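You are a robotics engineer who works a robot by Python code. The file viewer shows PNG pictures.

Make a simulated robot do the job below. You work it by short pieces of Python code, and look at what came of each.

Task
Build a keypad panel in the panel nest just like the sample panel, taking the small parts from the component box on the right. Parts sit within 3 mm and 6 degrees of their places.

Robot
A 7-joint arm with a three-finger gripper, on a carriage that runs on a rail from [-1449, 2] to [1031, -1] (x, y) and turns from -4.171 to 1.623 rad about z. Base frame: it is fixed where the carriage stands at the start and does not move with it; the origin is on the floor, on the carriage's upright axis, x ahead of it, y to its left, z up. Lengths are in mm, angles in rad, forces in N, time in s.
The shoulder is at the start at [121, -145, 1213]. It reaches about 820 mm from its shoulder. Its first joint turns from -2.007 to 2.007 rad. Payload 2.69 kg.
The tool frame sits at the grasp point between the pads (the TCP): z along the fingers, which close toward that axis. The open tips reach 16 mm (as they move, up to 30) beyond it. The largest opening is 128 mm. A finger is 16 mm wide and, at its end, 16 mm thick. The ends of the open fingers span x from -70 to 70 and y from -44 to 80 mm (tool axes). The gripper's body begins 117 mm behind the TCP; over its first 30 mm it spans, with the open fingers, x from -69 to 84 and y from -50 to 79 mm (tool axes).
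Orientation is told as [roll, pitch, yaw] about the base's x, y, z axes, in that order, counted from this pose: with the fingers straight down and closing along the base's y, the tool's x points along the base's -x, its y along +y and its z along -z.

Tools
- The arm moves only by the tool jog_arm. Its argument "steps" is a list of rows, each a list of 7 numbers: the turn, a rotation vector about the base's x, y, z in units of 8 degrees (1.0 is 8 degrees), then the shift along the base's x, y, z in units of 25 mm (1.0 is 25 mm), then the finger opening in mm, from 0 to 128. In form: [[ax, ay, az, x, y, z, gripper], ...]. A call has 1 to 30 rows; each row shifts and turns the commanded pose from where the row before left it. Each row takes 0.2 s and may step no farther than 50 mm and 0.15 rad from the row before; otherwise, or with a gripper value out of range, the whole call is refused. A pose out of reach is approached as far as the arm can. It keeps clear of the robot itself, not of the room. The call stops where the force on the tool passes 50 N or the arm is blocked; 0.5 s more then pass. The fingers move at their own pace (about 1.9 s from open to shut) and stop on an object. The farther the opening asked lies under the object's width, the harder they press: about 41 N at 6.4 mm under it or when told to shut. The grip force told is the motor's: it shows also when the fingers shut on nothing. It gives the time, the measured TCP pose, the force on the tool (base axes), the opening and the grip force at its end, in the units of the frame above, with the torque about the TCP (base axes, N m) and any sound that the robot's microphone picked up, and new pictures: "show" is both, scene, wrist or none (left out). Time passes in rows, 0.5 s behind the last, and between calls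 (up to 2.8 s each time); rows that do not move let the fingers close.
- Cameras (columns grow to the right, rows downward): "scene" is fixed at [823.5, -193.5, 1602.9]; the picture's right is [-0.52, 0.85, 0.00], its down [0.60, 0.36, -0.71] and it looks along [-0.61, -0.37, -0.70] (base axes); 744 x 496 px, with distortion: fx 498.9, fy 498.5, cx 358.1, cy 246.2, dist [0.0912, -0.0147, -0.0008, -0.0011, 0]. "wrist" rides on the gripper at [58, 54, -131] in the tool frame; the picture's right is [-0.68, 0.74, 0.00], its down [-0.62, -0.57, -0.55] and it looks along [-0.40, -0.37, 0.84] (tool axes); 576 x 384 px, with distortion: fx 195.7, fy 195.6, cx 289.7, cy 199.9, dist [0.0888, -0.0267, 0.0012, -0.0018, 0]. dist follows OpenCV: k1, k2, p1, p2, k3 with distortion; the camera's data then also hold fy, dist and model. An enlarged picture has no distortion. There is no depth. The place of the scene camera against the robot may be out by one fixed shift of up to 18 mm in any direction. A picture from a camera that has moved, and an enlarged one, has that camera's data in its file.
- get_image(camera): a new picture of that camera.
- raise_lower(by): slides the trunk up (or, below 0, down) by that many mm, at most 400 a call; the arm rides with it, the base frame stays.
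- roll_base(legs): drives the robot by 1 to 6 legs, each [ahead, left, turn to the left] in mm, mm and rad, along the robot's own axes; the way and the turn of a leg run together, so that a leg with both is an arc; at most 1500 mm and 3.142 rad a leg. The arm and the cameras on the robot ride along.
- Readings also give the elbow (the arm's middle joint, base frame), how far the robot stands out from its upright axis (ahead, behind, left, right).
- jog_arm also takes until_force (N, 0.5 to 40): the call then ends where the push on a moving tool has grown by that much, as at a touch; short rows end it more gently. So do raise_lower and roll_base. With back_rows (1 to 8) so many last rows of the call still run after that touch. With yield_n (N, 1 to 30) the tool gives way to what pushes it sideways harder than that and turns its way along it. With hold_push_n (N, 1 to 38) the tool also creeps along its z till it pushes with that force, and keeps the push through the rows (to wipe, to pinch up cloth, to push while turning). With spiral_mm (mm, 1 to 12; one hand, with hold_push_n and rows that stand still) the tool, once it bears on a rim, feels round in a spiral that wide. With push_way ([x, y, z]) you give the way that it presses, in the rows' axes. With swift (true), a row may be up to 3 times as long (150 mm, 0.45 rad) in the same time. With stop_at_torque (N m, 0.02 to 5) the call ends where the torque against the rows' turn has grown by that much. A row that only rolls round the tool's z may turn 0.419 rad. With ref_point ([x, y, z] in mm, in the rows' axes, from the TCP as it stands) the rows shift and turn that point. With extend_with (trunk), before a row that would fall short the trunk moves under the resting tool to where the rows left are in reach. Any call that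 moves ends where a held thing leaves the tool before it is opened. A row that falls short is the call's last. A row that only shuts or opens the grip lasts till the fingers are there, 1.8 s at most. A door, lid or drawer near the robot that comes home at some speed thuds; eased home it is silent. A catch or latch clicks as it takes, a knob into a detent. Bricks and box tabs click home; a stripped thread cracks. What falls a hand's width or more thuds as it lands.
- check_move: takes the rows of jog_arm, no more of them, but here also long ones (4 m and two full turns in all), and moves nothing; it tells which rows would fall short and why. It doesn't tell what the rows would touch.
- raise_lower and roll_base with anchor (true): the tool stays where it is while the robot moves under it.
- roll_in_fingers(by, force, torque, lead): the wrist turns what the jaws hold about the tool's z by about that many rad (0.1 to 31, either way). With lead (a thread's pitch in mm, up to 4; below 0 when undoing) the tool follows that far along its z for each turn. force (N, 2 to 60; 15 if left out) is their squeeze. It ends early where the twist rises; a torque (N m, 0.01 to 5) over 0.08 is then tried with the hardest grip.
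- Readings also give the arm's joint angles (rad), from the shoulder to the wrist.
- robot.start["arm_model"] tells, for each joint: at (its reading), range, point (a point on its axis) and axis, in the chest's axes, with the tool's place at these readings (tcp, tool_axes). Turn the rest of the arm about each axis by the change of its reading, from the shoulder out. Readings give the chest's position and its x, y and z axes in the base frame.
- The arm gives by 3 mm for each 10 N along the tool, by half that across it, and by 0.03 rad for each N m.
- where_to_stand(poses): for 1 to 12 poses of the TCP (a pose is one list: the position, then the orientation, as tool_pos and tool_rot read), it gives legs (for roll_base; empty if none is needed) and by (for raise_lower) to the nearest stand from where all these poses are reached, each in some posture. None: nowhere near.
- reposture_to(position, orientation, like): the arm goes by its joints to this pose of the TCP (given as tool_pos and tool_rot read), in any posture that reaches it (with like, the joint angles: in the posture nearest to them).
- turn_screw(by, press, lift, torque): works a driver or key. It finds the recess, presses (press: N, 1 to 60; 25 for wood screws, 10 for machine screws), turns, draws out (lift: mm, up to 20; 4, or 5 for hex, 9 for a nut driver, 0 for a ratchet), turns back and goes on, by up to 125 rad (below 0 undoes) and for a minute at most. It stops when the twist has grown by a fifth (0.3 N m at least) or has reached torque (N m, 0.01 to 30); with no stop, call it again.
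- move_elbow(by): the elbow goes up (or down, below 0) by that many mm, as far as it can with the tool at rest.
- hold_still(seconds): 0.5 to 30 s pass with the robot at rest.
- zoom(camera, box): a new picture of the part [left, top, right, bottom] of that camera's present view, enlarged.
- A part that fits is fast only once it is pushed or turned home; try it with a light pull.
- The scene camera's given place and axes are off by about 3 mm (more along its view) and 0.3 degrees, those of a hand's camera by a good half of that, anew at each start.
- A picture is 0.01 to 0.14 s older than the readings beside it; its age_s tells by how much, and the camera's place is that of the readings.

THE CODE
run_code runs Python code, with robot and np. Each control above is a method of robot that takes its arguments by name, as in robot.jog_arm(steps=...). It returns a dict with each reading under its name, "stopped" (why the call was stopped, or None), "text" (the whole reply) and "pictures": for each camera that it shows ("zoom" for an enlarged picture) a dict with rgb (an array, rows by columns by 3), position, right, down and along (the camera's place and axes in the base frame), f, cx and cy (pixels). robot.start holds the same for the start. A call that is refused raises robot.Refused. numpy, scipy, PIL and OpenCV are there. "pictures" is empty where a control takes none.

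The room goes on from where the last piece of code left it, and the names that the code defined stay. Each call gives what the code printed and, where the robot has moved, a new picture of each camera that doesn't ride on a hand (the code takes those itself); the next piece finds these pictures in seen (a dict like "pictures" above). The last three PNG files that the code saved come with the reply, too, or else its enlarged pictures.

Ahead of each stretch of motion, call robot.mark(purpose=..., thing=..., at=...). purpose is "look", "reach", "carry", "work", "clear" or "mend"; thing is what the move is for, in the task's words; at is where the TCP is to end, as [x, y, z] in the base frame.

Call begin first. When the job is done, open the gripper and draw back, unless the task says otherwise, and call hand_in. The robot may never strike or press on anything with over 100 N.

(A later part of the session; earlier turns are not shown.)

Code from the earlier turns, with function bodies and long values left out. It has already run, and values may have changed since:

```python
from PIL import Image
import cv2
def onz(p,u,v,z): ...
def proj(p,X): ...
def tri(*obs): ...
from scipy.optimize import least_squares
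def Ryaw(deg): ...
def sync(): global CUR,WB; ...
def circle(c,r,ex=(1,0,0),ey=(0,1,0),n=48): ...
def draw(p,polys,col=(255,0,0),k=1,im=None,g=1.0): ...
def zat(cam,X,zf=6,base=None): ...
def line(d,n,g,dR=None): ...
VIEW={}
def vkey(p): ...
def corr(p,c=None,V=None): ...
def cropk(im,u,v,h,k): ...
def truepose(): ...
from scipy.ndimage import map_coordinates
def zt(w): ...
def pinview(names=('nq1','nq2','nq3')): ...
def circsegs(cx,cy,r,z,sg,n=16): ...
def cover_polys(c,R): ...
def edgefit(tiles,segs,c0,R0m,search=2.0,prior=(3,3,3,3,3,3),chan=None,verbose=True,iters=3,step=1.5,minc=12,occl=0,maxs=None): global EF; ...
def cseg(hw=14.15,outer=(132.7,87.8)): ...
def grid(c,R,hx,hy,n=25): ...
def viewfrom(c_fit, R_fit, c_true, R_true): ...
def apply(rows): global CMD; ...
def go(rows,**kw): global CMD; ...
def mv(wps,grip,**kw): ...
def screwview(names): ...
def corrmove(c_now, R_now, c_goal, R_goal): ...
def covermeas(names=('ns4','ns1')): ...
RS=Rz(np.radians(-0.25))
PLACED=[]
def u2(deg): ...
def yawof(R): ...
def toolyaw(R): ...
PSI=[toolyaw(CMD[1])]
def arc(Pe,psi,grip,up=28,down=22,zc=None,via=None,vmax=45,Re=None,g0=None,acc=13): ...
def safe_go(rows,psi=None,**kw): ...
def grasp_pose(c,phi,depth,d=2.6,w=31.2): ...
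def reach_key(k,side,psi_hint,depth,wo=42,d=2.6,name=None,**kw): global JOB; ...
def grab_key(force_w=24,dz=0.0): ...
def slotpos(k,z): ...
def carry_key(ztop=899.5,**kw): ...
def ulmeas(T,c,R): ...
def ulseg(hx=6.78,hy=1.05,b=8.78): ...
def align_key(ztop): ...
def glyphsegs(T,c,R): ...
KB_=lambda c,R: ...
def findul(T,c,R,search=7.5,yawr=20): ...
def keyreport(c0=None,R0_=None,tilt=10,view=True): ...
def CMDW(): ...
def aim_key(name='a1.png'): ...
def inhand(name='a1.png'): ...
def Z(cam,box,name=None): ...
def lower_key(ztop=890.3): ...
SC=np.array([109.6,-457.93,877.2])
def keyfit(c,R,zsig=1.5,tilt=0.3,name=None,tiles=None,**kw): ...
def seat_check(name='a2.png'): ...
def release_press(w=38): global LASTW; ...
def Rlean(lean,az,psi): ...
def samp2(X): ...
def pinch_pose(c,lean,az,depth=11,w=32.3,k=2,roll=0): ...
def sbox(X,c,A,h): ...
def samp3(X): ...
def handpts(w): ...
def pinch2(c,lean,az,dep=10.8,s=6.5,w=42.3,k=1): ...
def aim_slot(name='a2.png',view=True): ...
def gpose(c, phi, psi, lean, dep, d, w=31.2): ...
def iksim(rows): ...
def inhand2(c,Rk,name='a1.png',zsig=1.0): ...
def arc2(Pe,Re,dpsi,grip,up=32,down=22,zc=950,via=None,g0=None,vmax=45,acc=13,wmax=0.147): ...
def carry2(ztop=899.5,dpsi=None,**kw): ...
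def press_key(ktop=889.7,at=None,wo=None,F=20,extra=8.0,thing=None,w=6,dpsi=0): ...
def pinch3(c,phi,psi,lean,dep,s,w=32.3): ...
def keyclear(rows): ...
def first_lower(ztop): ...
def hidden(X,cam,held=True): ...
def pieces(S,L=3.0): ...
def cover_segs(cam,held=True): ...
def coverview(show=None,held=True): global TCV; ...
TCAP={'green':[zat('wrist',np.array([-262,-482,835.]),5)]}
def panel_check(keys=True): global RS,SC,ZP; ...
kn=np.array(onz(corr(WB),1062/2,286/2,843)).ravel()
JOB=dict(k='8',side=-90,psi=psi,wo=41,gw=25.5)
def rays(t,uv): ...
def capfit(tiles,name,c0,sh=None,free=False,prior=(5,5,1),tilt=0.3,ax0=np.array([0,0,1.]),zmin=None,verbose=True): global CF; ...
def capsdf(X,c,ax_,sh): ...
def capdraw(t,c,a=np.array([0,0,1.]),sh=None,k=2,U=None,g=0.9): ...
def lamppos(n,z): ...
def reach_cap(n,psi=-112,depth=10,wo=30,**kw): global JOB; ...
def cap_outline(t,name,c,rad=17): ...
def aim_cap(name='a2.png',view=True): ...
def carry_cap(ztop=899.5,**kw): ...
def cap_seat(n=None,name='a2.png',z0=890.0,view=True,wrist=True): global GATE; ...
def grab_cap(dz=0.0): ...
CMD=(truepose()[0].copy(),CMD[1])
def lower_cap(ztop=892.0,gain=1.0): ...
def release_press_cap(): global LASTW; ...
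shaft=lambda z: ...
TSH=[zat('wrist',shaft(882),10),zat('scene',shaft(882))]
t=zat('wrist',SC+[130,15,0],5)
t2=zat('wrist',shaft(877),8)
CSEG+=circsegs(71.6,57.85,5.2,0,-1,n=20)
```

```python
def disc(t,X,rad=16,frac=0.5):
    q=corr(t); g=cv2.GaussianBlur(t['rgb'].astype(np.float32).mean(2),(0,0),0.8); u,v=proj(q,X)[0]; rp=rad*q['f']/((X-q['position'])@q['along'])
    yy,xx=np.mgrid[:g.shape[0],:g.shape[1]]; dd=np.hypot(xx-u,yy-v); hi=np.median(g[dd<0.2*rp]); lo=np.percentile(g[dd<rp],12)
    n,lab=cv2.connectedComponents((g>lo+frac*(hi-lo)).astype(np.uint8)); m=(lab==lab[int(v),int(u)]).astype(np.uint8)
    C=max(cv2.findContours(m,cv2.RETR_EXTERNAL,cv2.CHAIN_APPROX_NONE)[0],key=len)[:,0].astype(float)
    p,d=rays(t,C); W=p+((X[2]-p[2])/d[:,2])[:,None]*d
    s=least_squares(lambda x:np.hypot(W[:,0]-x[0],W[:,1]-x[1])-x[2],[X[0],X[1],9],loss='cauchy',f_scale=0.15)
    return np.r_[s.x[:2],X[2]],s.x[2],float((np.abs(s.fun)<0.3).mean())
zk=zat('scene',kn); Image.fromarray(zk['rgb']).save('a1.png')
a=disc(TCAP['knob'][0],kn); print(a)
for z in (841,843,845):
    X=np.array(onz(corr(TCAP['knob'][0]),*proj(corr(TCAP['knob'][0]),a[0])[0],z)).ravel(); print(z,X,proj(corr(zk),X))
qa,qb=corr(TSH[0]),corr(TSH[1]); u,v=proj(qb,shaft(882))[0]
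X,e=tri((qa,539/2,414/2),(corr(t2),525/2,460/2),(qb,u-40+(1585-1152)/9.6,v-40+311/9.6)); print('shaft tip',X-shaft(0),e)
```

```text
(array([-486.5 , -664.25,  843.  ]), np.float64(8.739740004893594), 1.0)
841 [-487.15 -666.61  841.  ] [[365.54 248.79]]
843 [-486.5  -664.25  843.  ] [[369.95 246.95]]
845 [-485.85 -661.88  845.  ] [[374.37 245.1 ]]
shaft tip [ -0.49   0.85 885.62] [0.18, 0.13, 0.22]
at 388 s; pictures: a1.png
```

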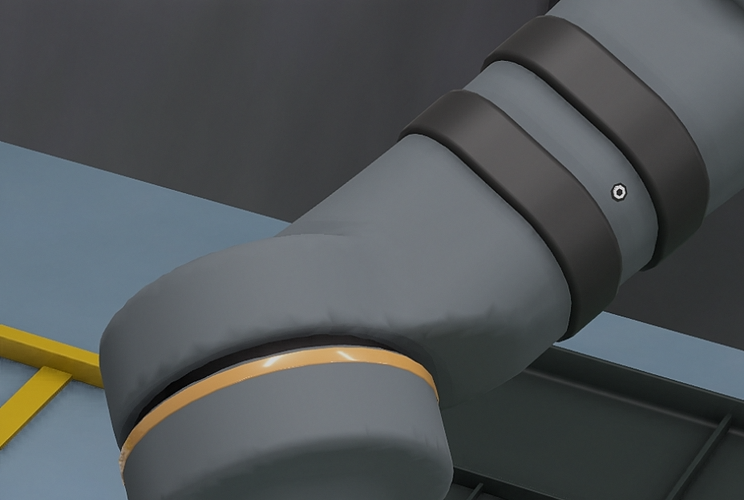

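```python
SHO=np.array([-0.45,0.8,0]); ck=np.array([-486.8,-665.3,842.2]); JOB=dict(k='knob',wo=42,gw=21)
G=ck+[0,0,zt(27)-11]
robot.mark(purpose='reach',thing='knob',at=[float(v) for v in G])
r=safe_go(arc2(G+[0,0,24],Ryaw(-112),-112-PSI[0],42,up=34,down=22,g0=6,via=[(150,-455,952),(-380,-630,935)]),-112)
T=[zat('wrist',ck-[0,0,6],6),zat('scene',ck)]
a=disc(T[0],ck); print(a)
Image.fromarray(T[0]['rgb']).save('a1.png'); u,v=proj(corr(T[1]),ck-[0,0,8])[0]; Image.fromarray(cropk(draw(T[1],[circle(a[0],a[1])],k=6,g=0.7),u,v,60,6)).save('a3.png')
cap_seat('red',wrist=False,z0=889)
```

```text
t 392.8 stop None pos [-484.6, -664.0, 881.9] rot [   0.06   -0.06 -112.19] F [-0.2, 0.0, -0.3] T [-0.02, 0.0, 0.01] w 41.7 g 0.1 
 q [0.698, -0.408, 1.199, 0.812, -0.372, 1.333, -0.284] base [-235.5, -4.0, -1.579] chest 1157.8
 >> joints allow a turn about the tool's z of: [3.316, -2.618]
 true [-486.24 -663.89  883.17] [   0.05    0.   -112.31]
(array([-487.38, -668.15,  842.2 ]), np.float64(8.859509589889852), 1.0)
red top off lamp [ -0.27   0.33 887.56] n [30] med 0.07
at 393 s; pictures: scene, a1.png, a3.png, a2.png
```

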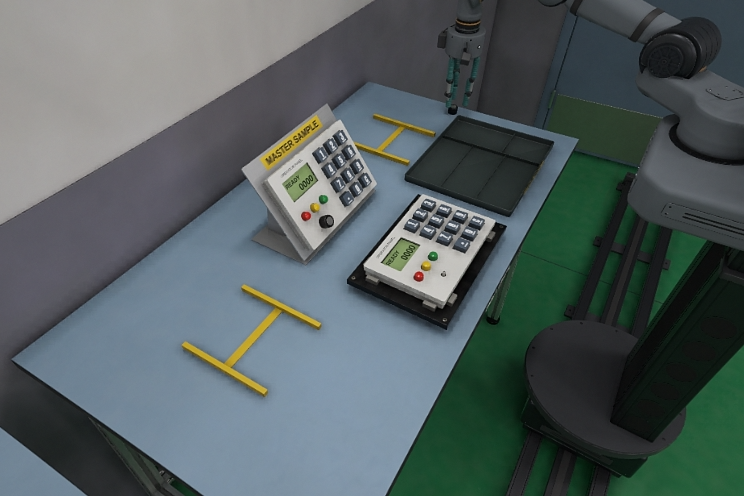

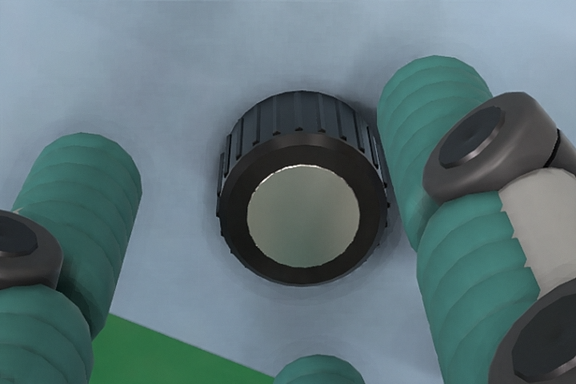

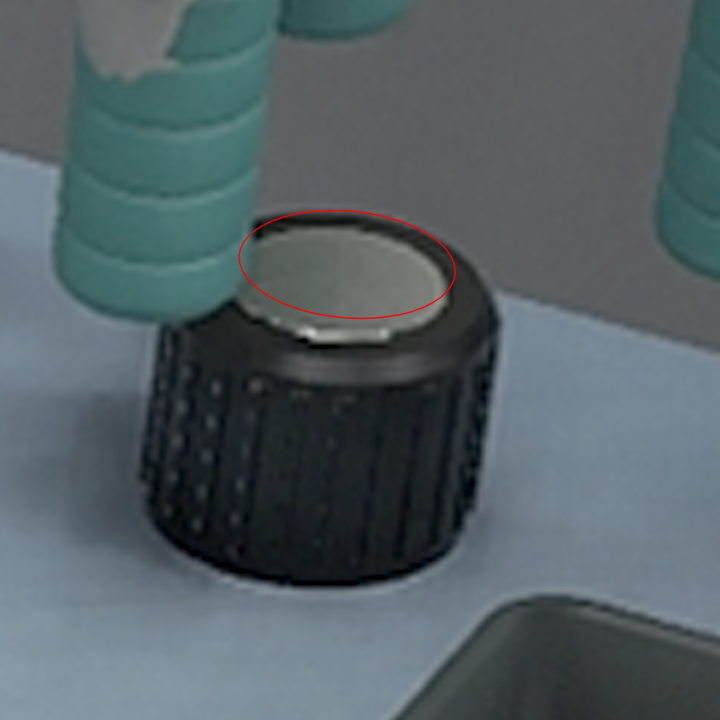

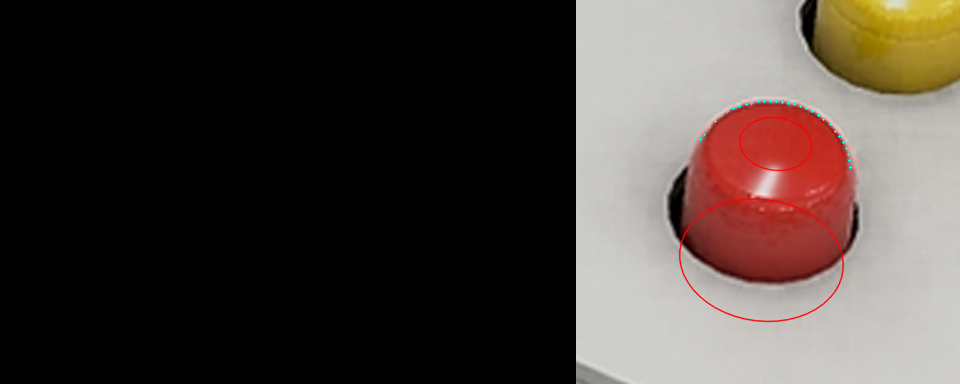

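```python
c=a[0].copy(); P,R=truepose(); d=c+[0,0,zt(27.5)-11.5]-P; print(d); Pe=CMD[0]+d
r=safe_go(mv([(np.r_[Pe[:2],Pe[2]+13],None),(Pe,None)],42,vmax=9,acc=6,blend=4),until_force=5)
if r and not r['stopped']:
    JOB['gw']=21.5; r=go([[0]*6+[21.5]]); P,R=truepose(); c=np.r_[P[:2],842.0]
    T=[zat('wrist',c-[0,0,6],6)]; a=disc(T[0],c); print(a,R.T@(a[0]-P))
    Image.fromarray(draw(T[0],[circle(a[0],a[1]),circle(np.r_[a[0][:2],820.7],13.8)],k=2,g=0.7)).save('a1.png')
```

```text
[ -1.14  -4.26 -23.51]
t 394.3 stop None pos [-486.5, -667.7, 859.5] rot [   0.06   -0.06 -112.19] F [-0.8, 0.1, -0.3] T [0.02, -0.01, -0.01] w 41.7 g 0.1 
 q [0.672, -0.375, 1.267, 0.761, -0.365, 1.311, -0.284] base [-235.5, -4.0, -1.579] chest 1157.8
 >> joints allow a turn about the tool's z of: [3.316, -2.618]
 true [-487.22 -667.53  860.16] [   0.14   -0.08 -112.15]
t 395.6 stop None pos [-486.6, -667.7, 859.8] rot [   0.06   -0.06 -112.19] F [0.9, 0.5, 0.0] T [0.01, -0.01, 0.02] w 26.9 g 24.6 
 q [0.67, -0.374, 1.267, 0.761, -0.365, 1.312, -0.284] base [-235.5, -4.0, -1.579] chest 1157.8
 >> mean force: [-0.04, -0.05, 0.06] | joints allow a turn about the tool's z of: [3.316, -2.618]
 true [-487.32 -667.47  860.37] [   0.14   -0.09 -112.15]
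(array([-487.78, -667.19,  842.  ]), np.float64(8.878750457609684), 1.0) [ 0.11 -0.58 18.37]
at 396 s; pictures: scene, a1.png
```

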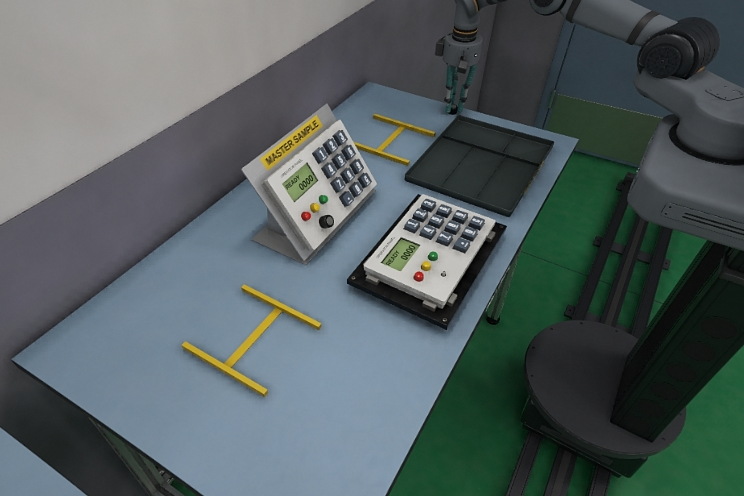

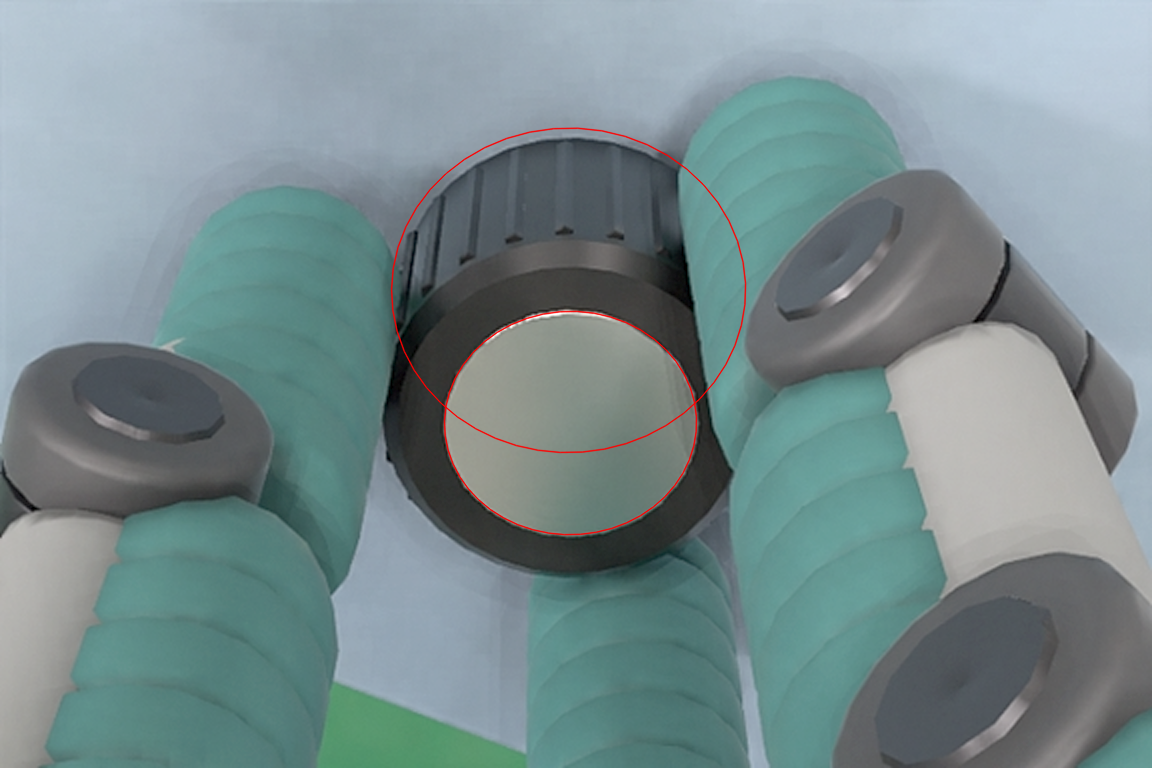

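```python
JOB['crel']=(R.T@(a[0]-P),np.array([0,0,-1.])); KH=21.0
Rt=Ryaw(-112); Pt=shaft(910.5)+SHO-Rt@JOB['crel'][0]
robot.mark(purpose='carry',thing='knob to its shaft',at=[float(v) for v in Pt-[0,0,8]])
r=safe_go(arc2(Pt,Rt,0,21.5,up=40,down=22,via=[(-420,-640,935),(-100,-505,958),(140,-412,960)],acc=11)+line([0,0,0],1,21.5))
def knob_view(name='a2.png'):
    P,R=truepose(); c=P+R@JOB['crel'][0]; T=[zat('wrist',c-[0,0,16],4.5),zat('scene',c)]
    a=disc(T[0],c); print('disc by wrist',a,'slip',a[0]-c); c=a[0]
    Lk=[circle(c,8.87),circle(c+KH*R[:,2],13.3),circle(shaft(885.6)+SHO,1.9),circle(shaft(877.2)+[0,0.35,0],5.2)]
    u,v=proj(corr(T[1]),c-[0,0,17])[0]
    Image.fromarray(np.hstack([draw(T[0],Lk,k=2,g=0.7),cropk(draw(T[1],Lk,k=5,g=0.7),u,v,77,5)[:768,:768]])).save(name)
    JOB['now']=c; JOB['off']=c+KH*R[:,2]-shaft(0)-SHO; print('KNOB base off shaft',JOB['off'],'cmd-true',CMD[0]-P); return T
if r and not r['stopped']:
    coverview('a1.png',held=False); T=knob_view()
```

```text
t 400.3 stop None pos [184.5, -399.7, 925.4] rot [   0.06   -0.06 -112.3 ] F [-0.3, -0.6, 0.1] T [-0.03, 0.02, -0.03] w 26.9 g 23.8 
 q [0.101, -1.281, 0.965, 1.141, -0.335, 1.213, 1.229] base [-235.5, -4.0, -1.579] chest 1158.3
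 >> joints allow a turn about the tool's z of: [1.745, -4.189]
 true [ 183.9  -398.52  926.13] [   0.09   -0.1  -112.24]
edgefit n 49 med 0.11 inl 1.0 c [ 109.41 -458.44  876.6 ] rpy [ 0.01 -0.09 -0.15] sd [0.29 0.57 0.7  0.18 0.22 0.17]
view [ 0.46  0.33  0.36 -0.16  1.57 -0.16]
disc by wrist (array([ 183.68, -397.78,  908.24]), np.float64(8.917210952099191), 1.0) slip [0.04 0.15 0.  ]
KNOB base off shaft [  2.78   2.19 887.24] cmd-true [-2.77 -2.13  2.26]
at 400 s; pictures: scene, a1.png, a2.png
```

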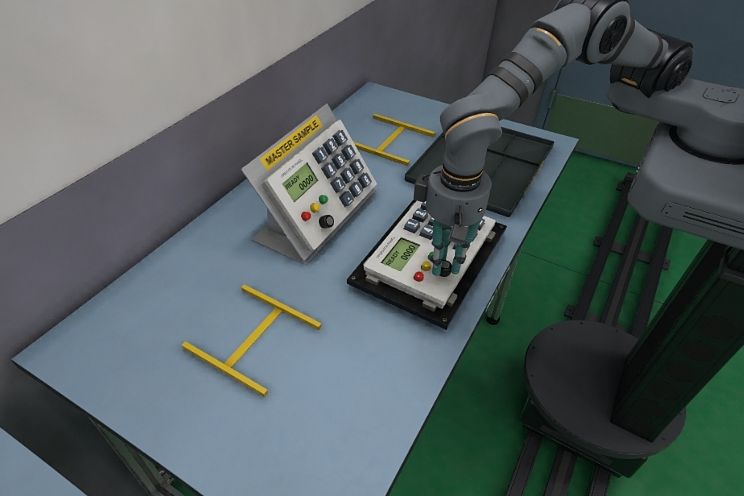

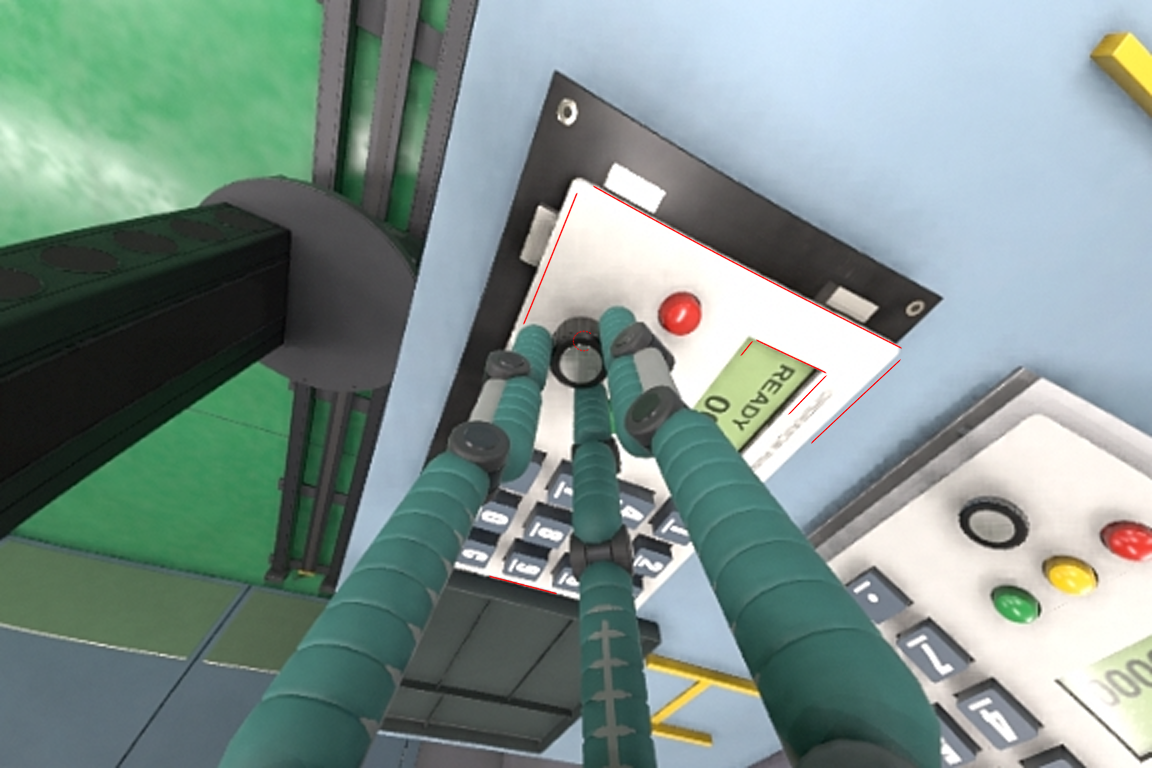

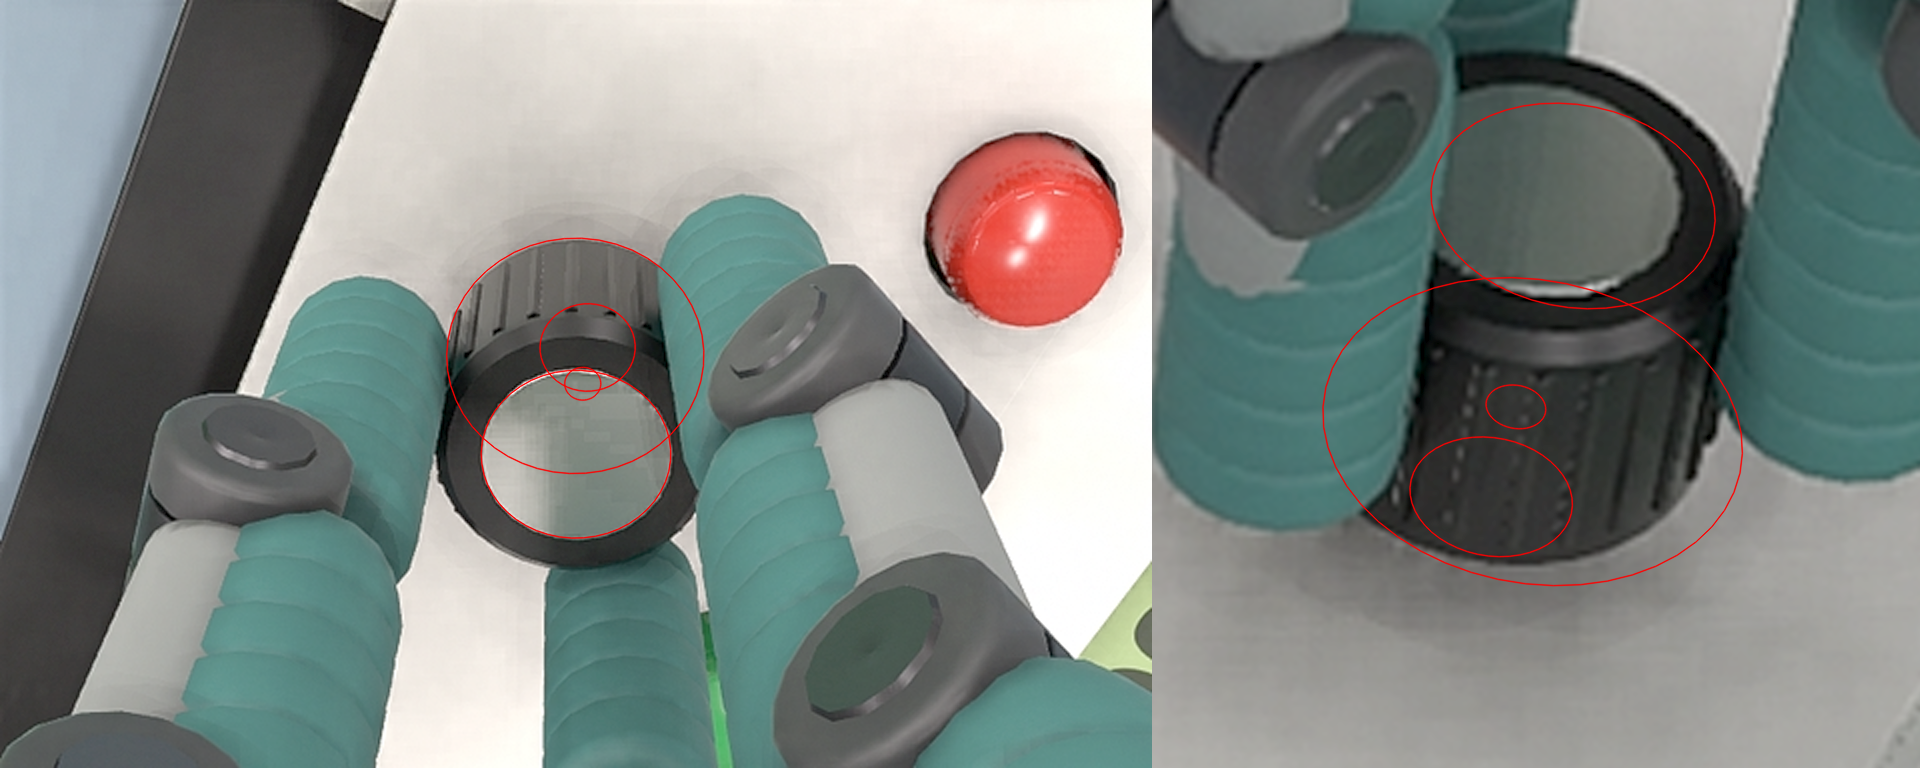

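```python
# wall height from the earlier, well-fixed picture
q=corr(t); g=t['rgb'].astype(np.float32).mean(2); hs=np.arange(2,30,0.1); prof=np.zeros(len(hs))
for b in np.linspace(-5,25,13):
    uv=proj(q,SC+np.c_[np.full(len(hs),132.7),np.full(len(hs),b),-hs]@RS.T); prof+=map_coordinates(g,[uv[:,1],uv[:,0]],order=1)
HW=hs[np.argmin(np.gradient(prof))]; print('wall',HW)
def knob_fix(show=None):
    VIEW.pop(vkey(WB),None); cam=corr(WB)['position']; cl=RS.T@(cam-SC)
    S=pieces([((132.7,-75,-HW),(132.7,38,-HW),(1,0,0),1),((60,87.8,-HW*(cl[1]>87.8)),(125,87.8,-HW*(cl[1]>87.8)),(0,1,0),1),((20,-87.8,0),(125,-87.8,0),(0,-1,0),1),((107.6,-61,0),(107.6,-18.4,0),(1,0,0),-1),((80,-16.9,0),(106,-16.9,0),(0,1,0),-1)],2.0)
    h=hidden(SC+np.array([(s_[0]+s_[1])/2 for s_ in S])@RS.T,cam,False); S=[s_ for s_,x in zip(S,h) if not x]
    T=[zat('wrist',SC+[105,75,0],4),zat('wrist',SC+[125,15,0],4),zat('wrist',SC+[105,-45,0],4),zat('wrist',SC+[75,-75,0],4)]
    c,R=edgefit(T,S,SC,RS,search=4.5,occl=0,step=3,iters=4,prior=(2,2,1.0,0.15,0.15,0.3),minc=25); viewfrom(c,R,SC,RS)
    if show: Image.fromarray(draw(WB,[SC+np.array([s_[0],s_[1]])@RS.T for s_ in S],k=2,g=1)).save(show)
knob_fix('a1.png'); T=knob_view()
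```

```text
wall 12.70000000000001
edgefit n 141 med 0.12 inl 1.0 c [ 109.19 -455.96  876.38] rpy [-0.01  0.08 -0.08] sd [0.06 0.13 0.38 0.13 0.18 0.07]
view [ 0.27 -2.39  1.03  0.18 -1.34 -1.31]
disc by wrist (array([ 183.88, -400.35,  908.69]), np.float64(8.914182675006893), 1.0) slip [0.04 0.16 0.  ]
KNOB base off shaft [  3.04  -0.37 887.69] cmd-true [-2.92  0.45  1.81]
at 400 s; pictures: a1.png, a2.png
```

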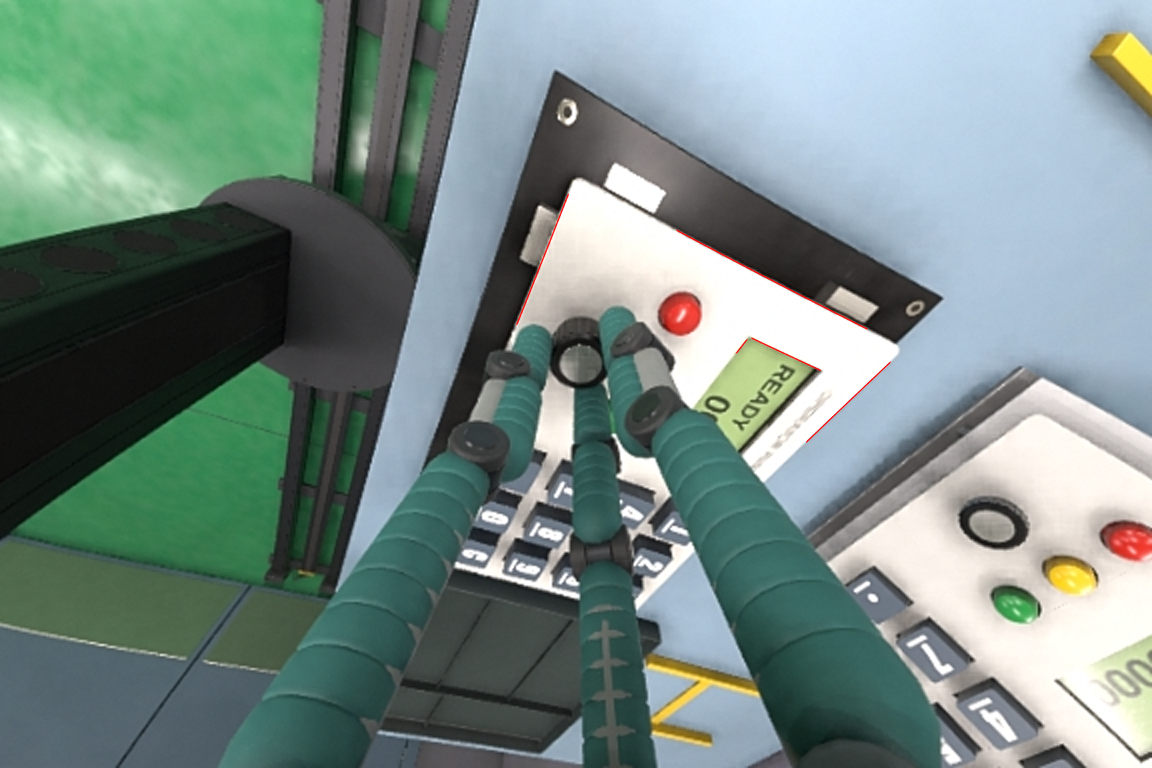

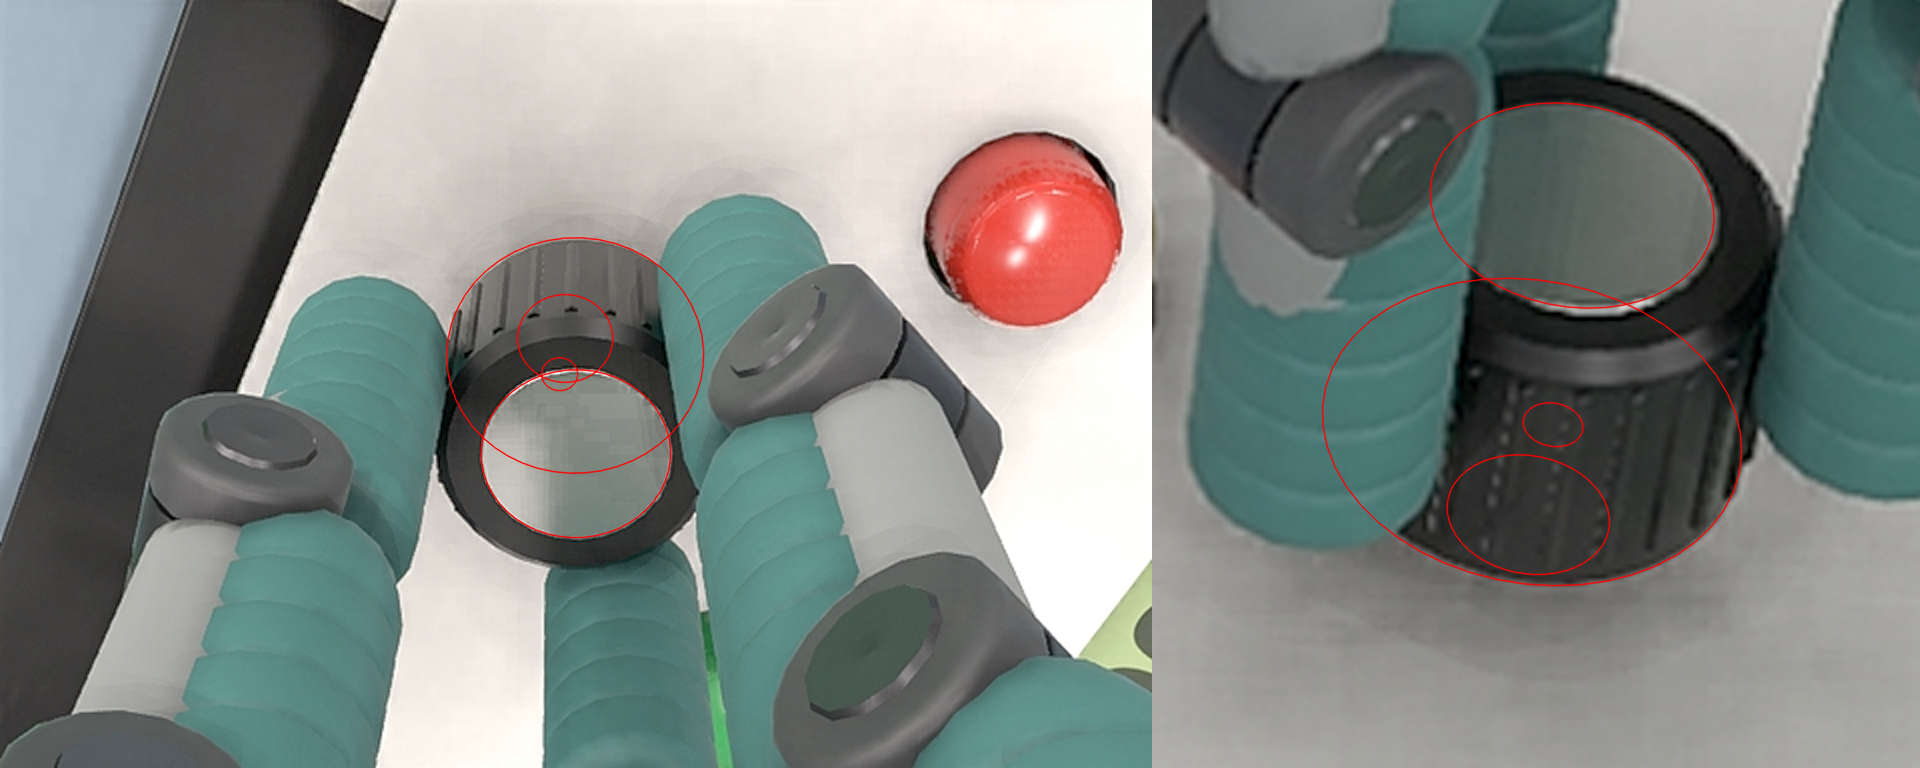

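```python
off=JOB['off']; g=21.5
r=go(line([-0.9*off[0],-0.9*off[1],-0.5],1,g)+line([0,0,0],1,g)+line([0,0,880.3-off[2]+0.5],3,g),until_force=4)
knob_fix(); T=knob_view()
```

```text
t 401.6 stop None pos [180.2, -398.9, 919.3] rot [   0.29   -0.06 -112.19] F [1.7, -1.3, -0.4] T [-0.04, -0.09, 0.03] w 26.9 g 23.9 
 q [0.152, -1.335, 0.995, 1.114, -0.333, 1.208, 1.232] base [-235.4, -4.0, -1.579] chest 1160.9
 >> joints allow a turn about the tool's z of: [1.745, -4.189]
 true [ 180.7  -398.35  919.6 ] [   0.14   -0.02 -112.19]
edgefit n 143 med 0.11 inl 1.0 c [ 109.52 -456.44  877.  ] rpy [-0.03  0.07 -0.05] sd [0.05 0.12 0.33 0.13 0.15 0.06]
view [ 0.04 -2.04  0.41  0.44 -1.17 -1.97]
disc by wrist (array([ 180.48, -399.73,  901.54]), np.float64(8.906747377459945), 0.996078431372549) slip [0.08 0.15 0.  ]
KNOB base off shaft [ -0.33   0.27 880.54] cmd-true [-2.19  0.18  1.57]
at 402 s; pictures: scene, a2.png
```

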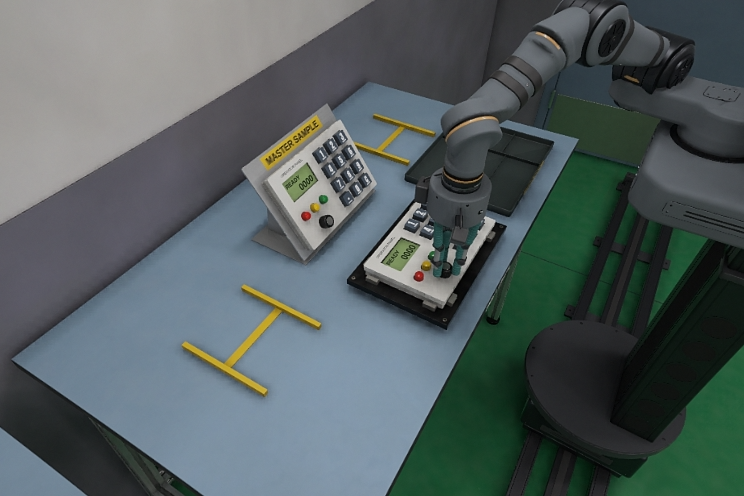

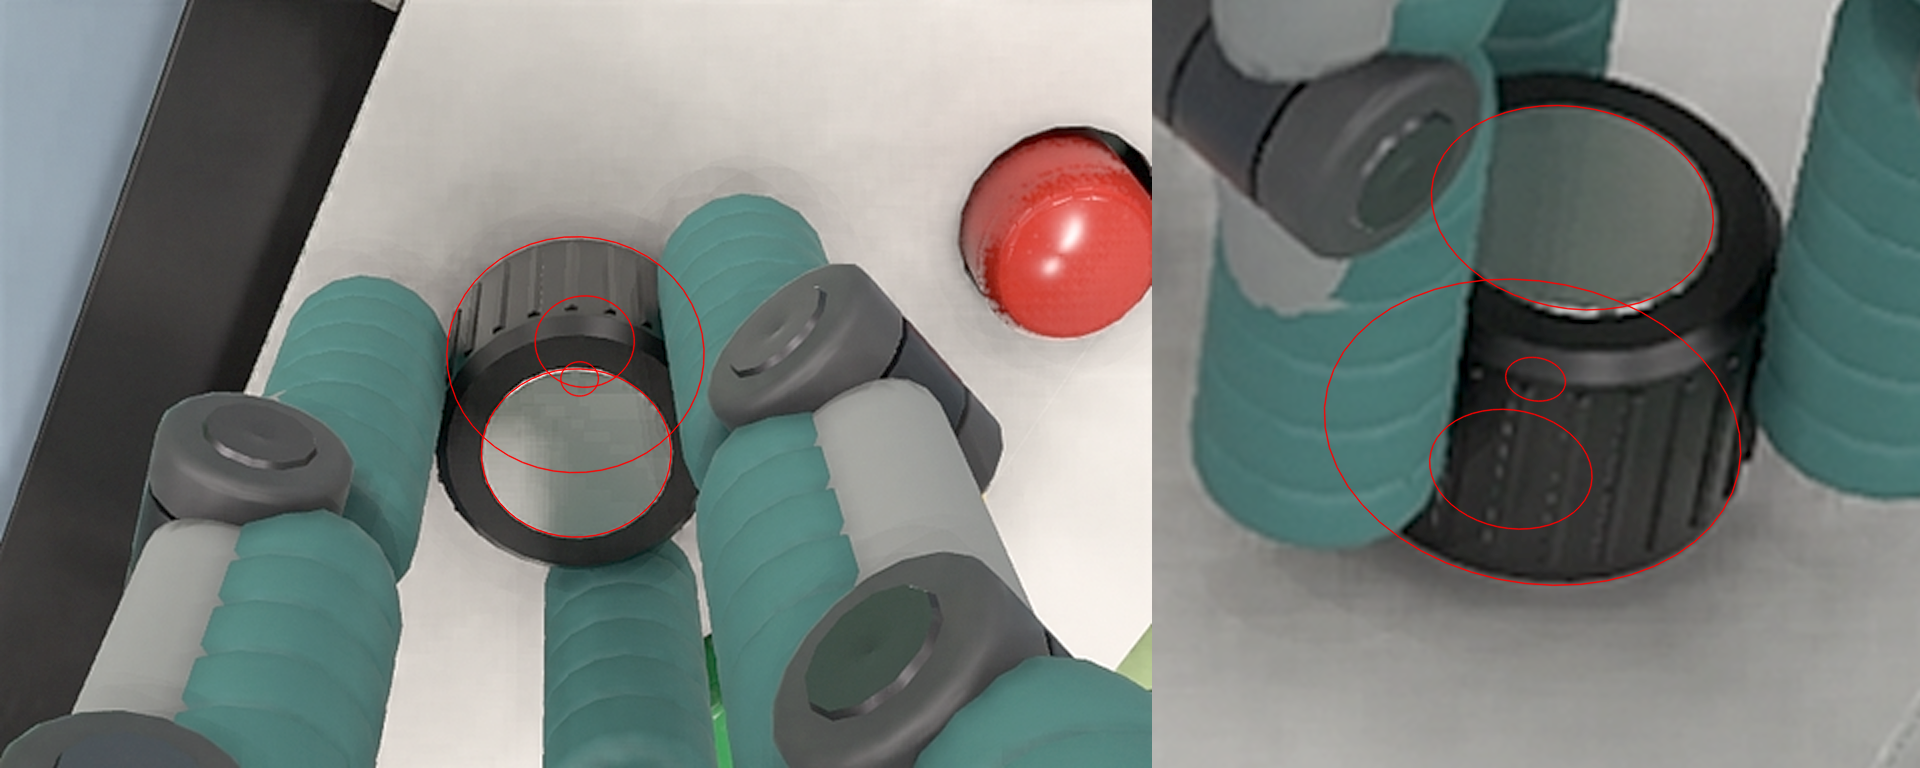

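```python
robot.mark(purpose='clear',thing='knob',at=[float(v) for v in truepose()[0]])
r=go([[0]*6+[34]]); LASTW=[34]
def knob_seat(z0=900.5,name='a2.png'):
    c=shaft(z0)+SHO; t=zat('scene',c)
    S=circsegs(0,0,8.87,0,1,n=48)
    c2,_=edgefit([t],S,c,np.eye(3),search=2.0,prior=(0.03,1,5,0.05,0.05,0.05),iters=3,minc=12,verbose=False); print('knob top off shaft',c2-shaft(0)-SHO,EF['n'],EF['inl'])
    u,v=proj(corr(t),c2-[0,0,10])[0]; Image.fromarray(cropk(draw(t,[circle(c2,8.87),circle(c2-[0,0,21],13.3)],k=5,g=0.7),u,v,77,5)).save(name); return c2
c2=knob_seat()
```

```text
t 402.5 stop None pos [180.6, -398.5, 919.0] rot [   0.17   -0.06 -112.19] F [0.5, 0.5, 0.1] T [0.01, -0.01, -0.03] w 34.2 g 0.0 
 q [0.154, -1.337, 0.995, 1.115, -0.333, 1.206, 1.234] base [-235.5, -4.0, -1.579] chest 1160.9
 >> mean force: [0.74, -0.22, 0.3] | joints allow a turn about the tool's z of: [1.745, -4.189]
 true [ 180.16 -399.49  919.36] [   0.19   -0.12 -112.13]
knob top off shaft [  0.     0.3  900.49] 37 1.0
at 403 s; pictures: scene, a2.png
```

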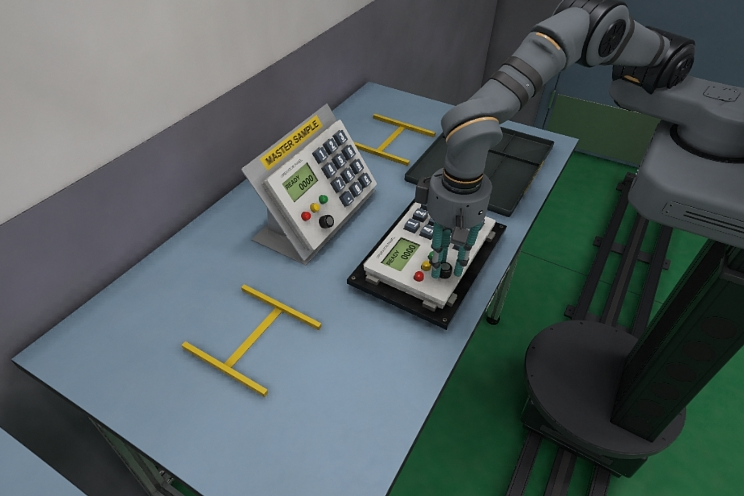

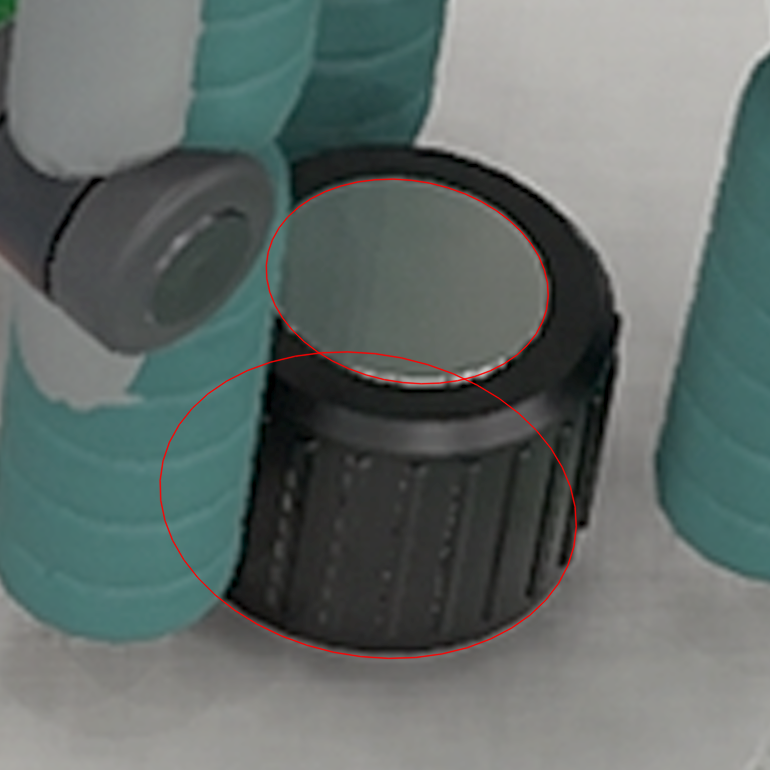

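```python
knob_fix()
r=press_key(ktop=900.5,at=shaft(0)+SHO,thing='knob',w=6,extra=8.5)
if 'snap' in r['text']: PLACED.append('knob')
```

```text
edgefit n 142 med 0.12 inl 1.0 c [ 110.06 -457.65  878.07] rpy [-0.06  0.02  0.01] sd [0.05 0.12 0.32 0.14 0.13 0.06]
view [-0.27 -1.04 -0.73  0.99 -0.32 -2.9 ]
t 405.5 stop None pos [182.9, -398.5, 926.1] rot [   0.69   -0.23 -112.19] F [-1.6, -1.7, 17.9] T [-0.04, 0.11, -0.01] w 5.7 g 0.0 
 q [0.141, -1.328, 0.984, 1.114, -0.339, 1.215, 1.234] base [-235.5, -4.0, -1.581] chest 1161.2
 >> joints allow a turn about the tool's z of: [1.745, -4.189] | heard: snap
 true [ 181.71 -397.59  926.53] [   0.69   -0.35 -112.15]
at 406 s; pictures: scene, 1520_zoom.png, 1521_zoom.png, 1522_zoom.png
```

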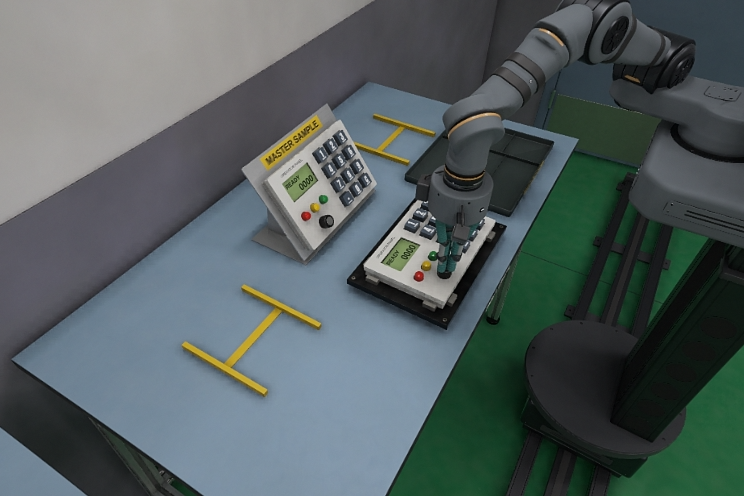

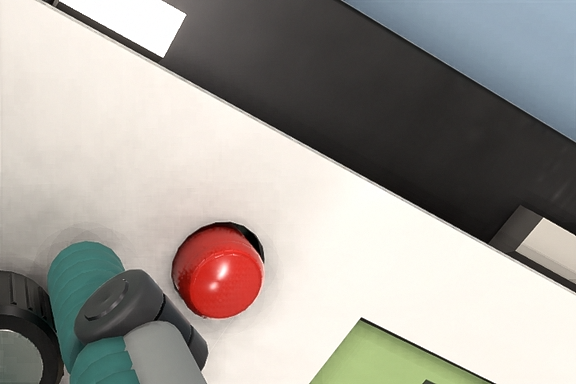

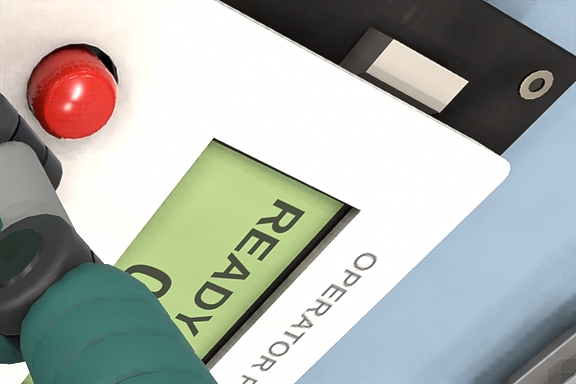

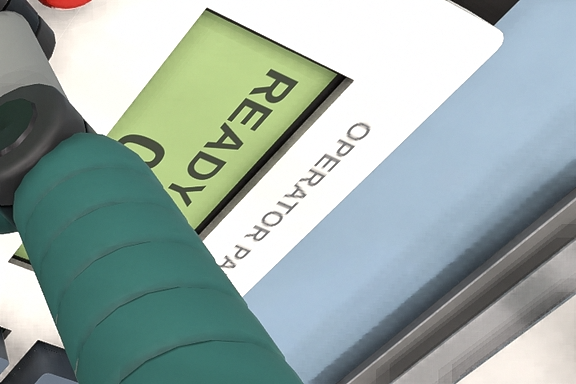

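```python
Pe=np.array([70,-420,1040.])
robot.mark(purpose='clear',thing='finished panel',at=[float(v) for v in Pe])
rows=mv([(CMD[0]+[0,0,45],None),(Pe,None)],[6,90],vmax=35,acc=11,blend=25)+line([0,0,0],2,90)
r=safe_go(rows); JOB={'k':None}
print(r['text'][-200:])
panel_check()
for n in ('green','yellow','red'): cap_seat(n,wrist=False,z0=888.5,name=None)
knob_seat(899.5,name='a3.png')
z1=Z('scene',[340,185,520,335],'a1.png')
Image.fromarray(cv2.resize(WB['rgb'],None,fx=2,fy=2,interpolation=cv2.INTER_CUBIC)).save('a2.png')
Image.fromarray(cv2.resize(z1['rgb'],None,fx=2,fy=2,interpolation=cv2.INTER_CUBIC)).save('a1.png')
```

```text
t 407.6 stop None pos [73.7, -418.0, 1037.0] rot [   0.06    0.06 -112.13] F [0.2, -0.5, -0.1] T [0.0, 0.01, 0.01] w 90.5 g 0.0 
 q [0.349, -1.398, 0.607, 1.37, -0.389, 1.375, 1.04] base [-235.4, -4.0, -1.579] chest 1161.2
 >> mean force: [-0.34, 0.16, -0.07] | joints allow a turn about the tool's z of: [1.92, -4.014]
 true [  71.61 -418.09 1038.49] [  -0.01    0.03 -112.06]
, heading: [-235.4, -4.0, -1.579]
stands out: [489.0, 219.0, 1478.0, 1423.0]
chest position: [-236.4, 0.6, 1161.2]
chest axes: [[-0.006, -1.0, -0.0001], [1.0, -0.006, 0.0001], [-0.0001, -0.0001, 1.0]]
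panel shift [-0.    0.04  0.  ] yaw -0.13 544 1.0
 key 1 [ -0.3    0.43 888.13] yaw 0.6 228
 key 2 [ -0.3    0.41 888.41] yaw -0.2 260
 key 3 [ -0.3    0.13 888.04] yaw -0.3 271
 key 4 [ -0.3    0.45 888.41] yaw -2.2 272
 key 5 [ -0.3    0.33 888.43] yaw -0.2 282
 key 6 [ -0.3    0.04 888.11] yaw 1.5 230
 key 7 [ -0.3    0.38 888.45] yaw 2.5 232
 key 8 [ -0.3    0.2  888.42] yaw -0.1 268
 key 9 [ -0.3   -0.03 888.26] yaw 1.8 275
 key . [ -0.3    0.41 888.79] yaw -0.7 185
 key 0 [ -0.3    0.09 888.45] yaw 0.7 285
 key C [ -0.3    0.04 888.55] yaw -0.2 281
green top off lamp [ -0.27   0.51 888.93] n [31] med 0.1
yellow top off lamp [ -0.28   0.51 888.9 ] n [34] med 0.11
red top off lamp [ -0.29   0.68 888.7 ] n [33] med 0.1
knob top off shaft [  0.     0.2  899.14] 48 1.0
at 408 s; pictures: scene, a3.png, a2.png, a1.png
```

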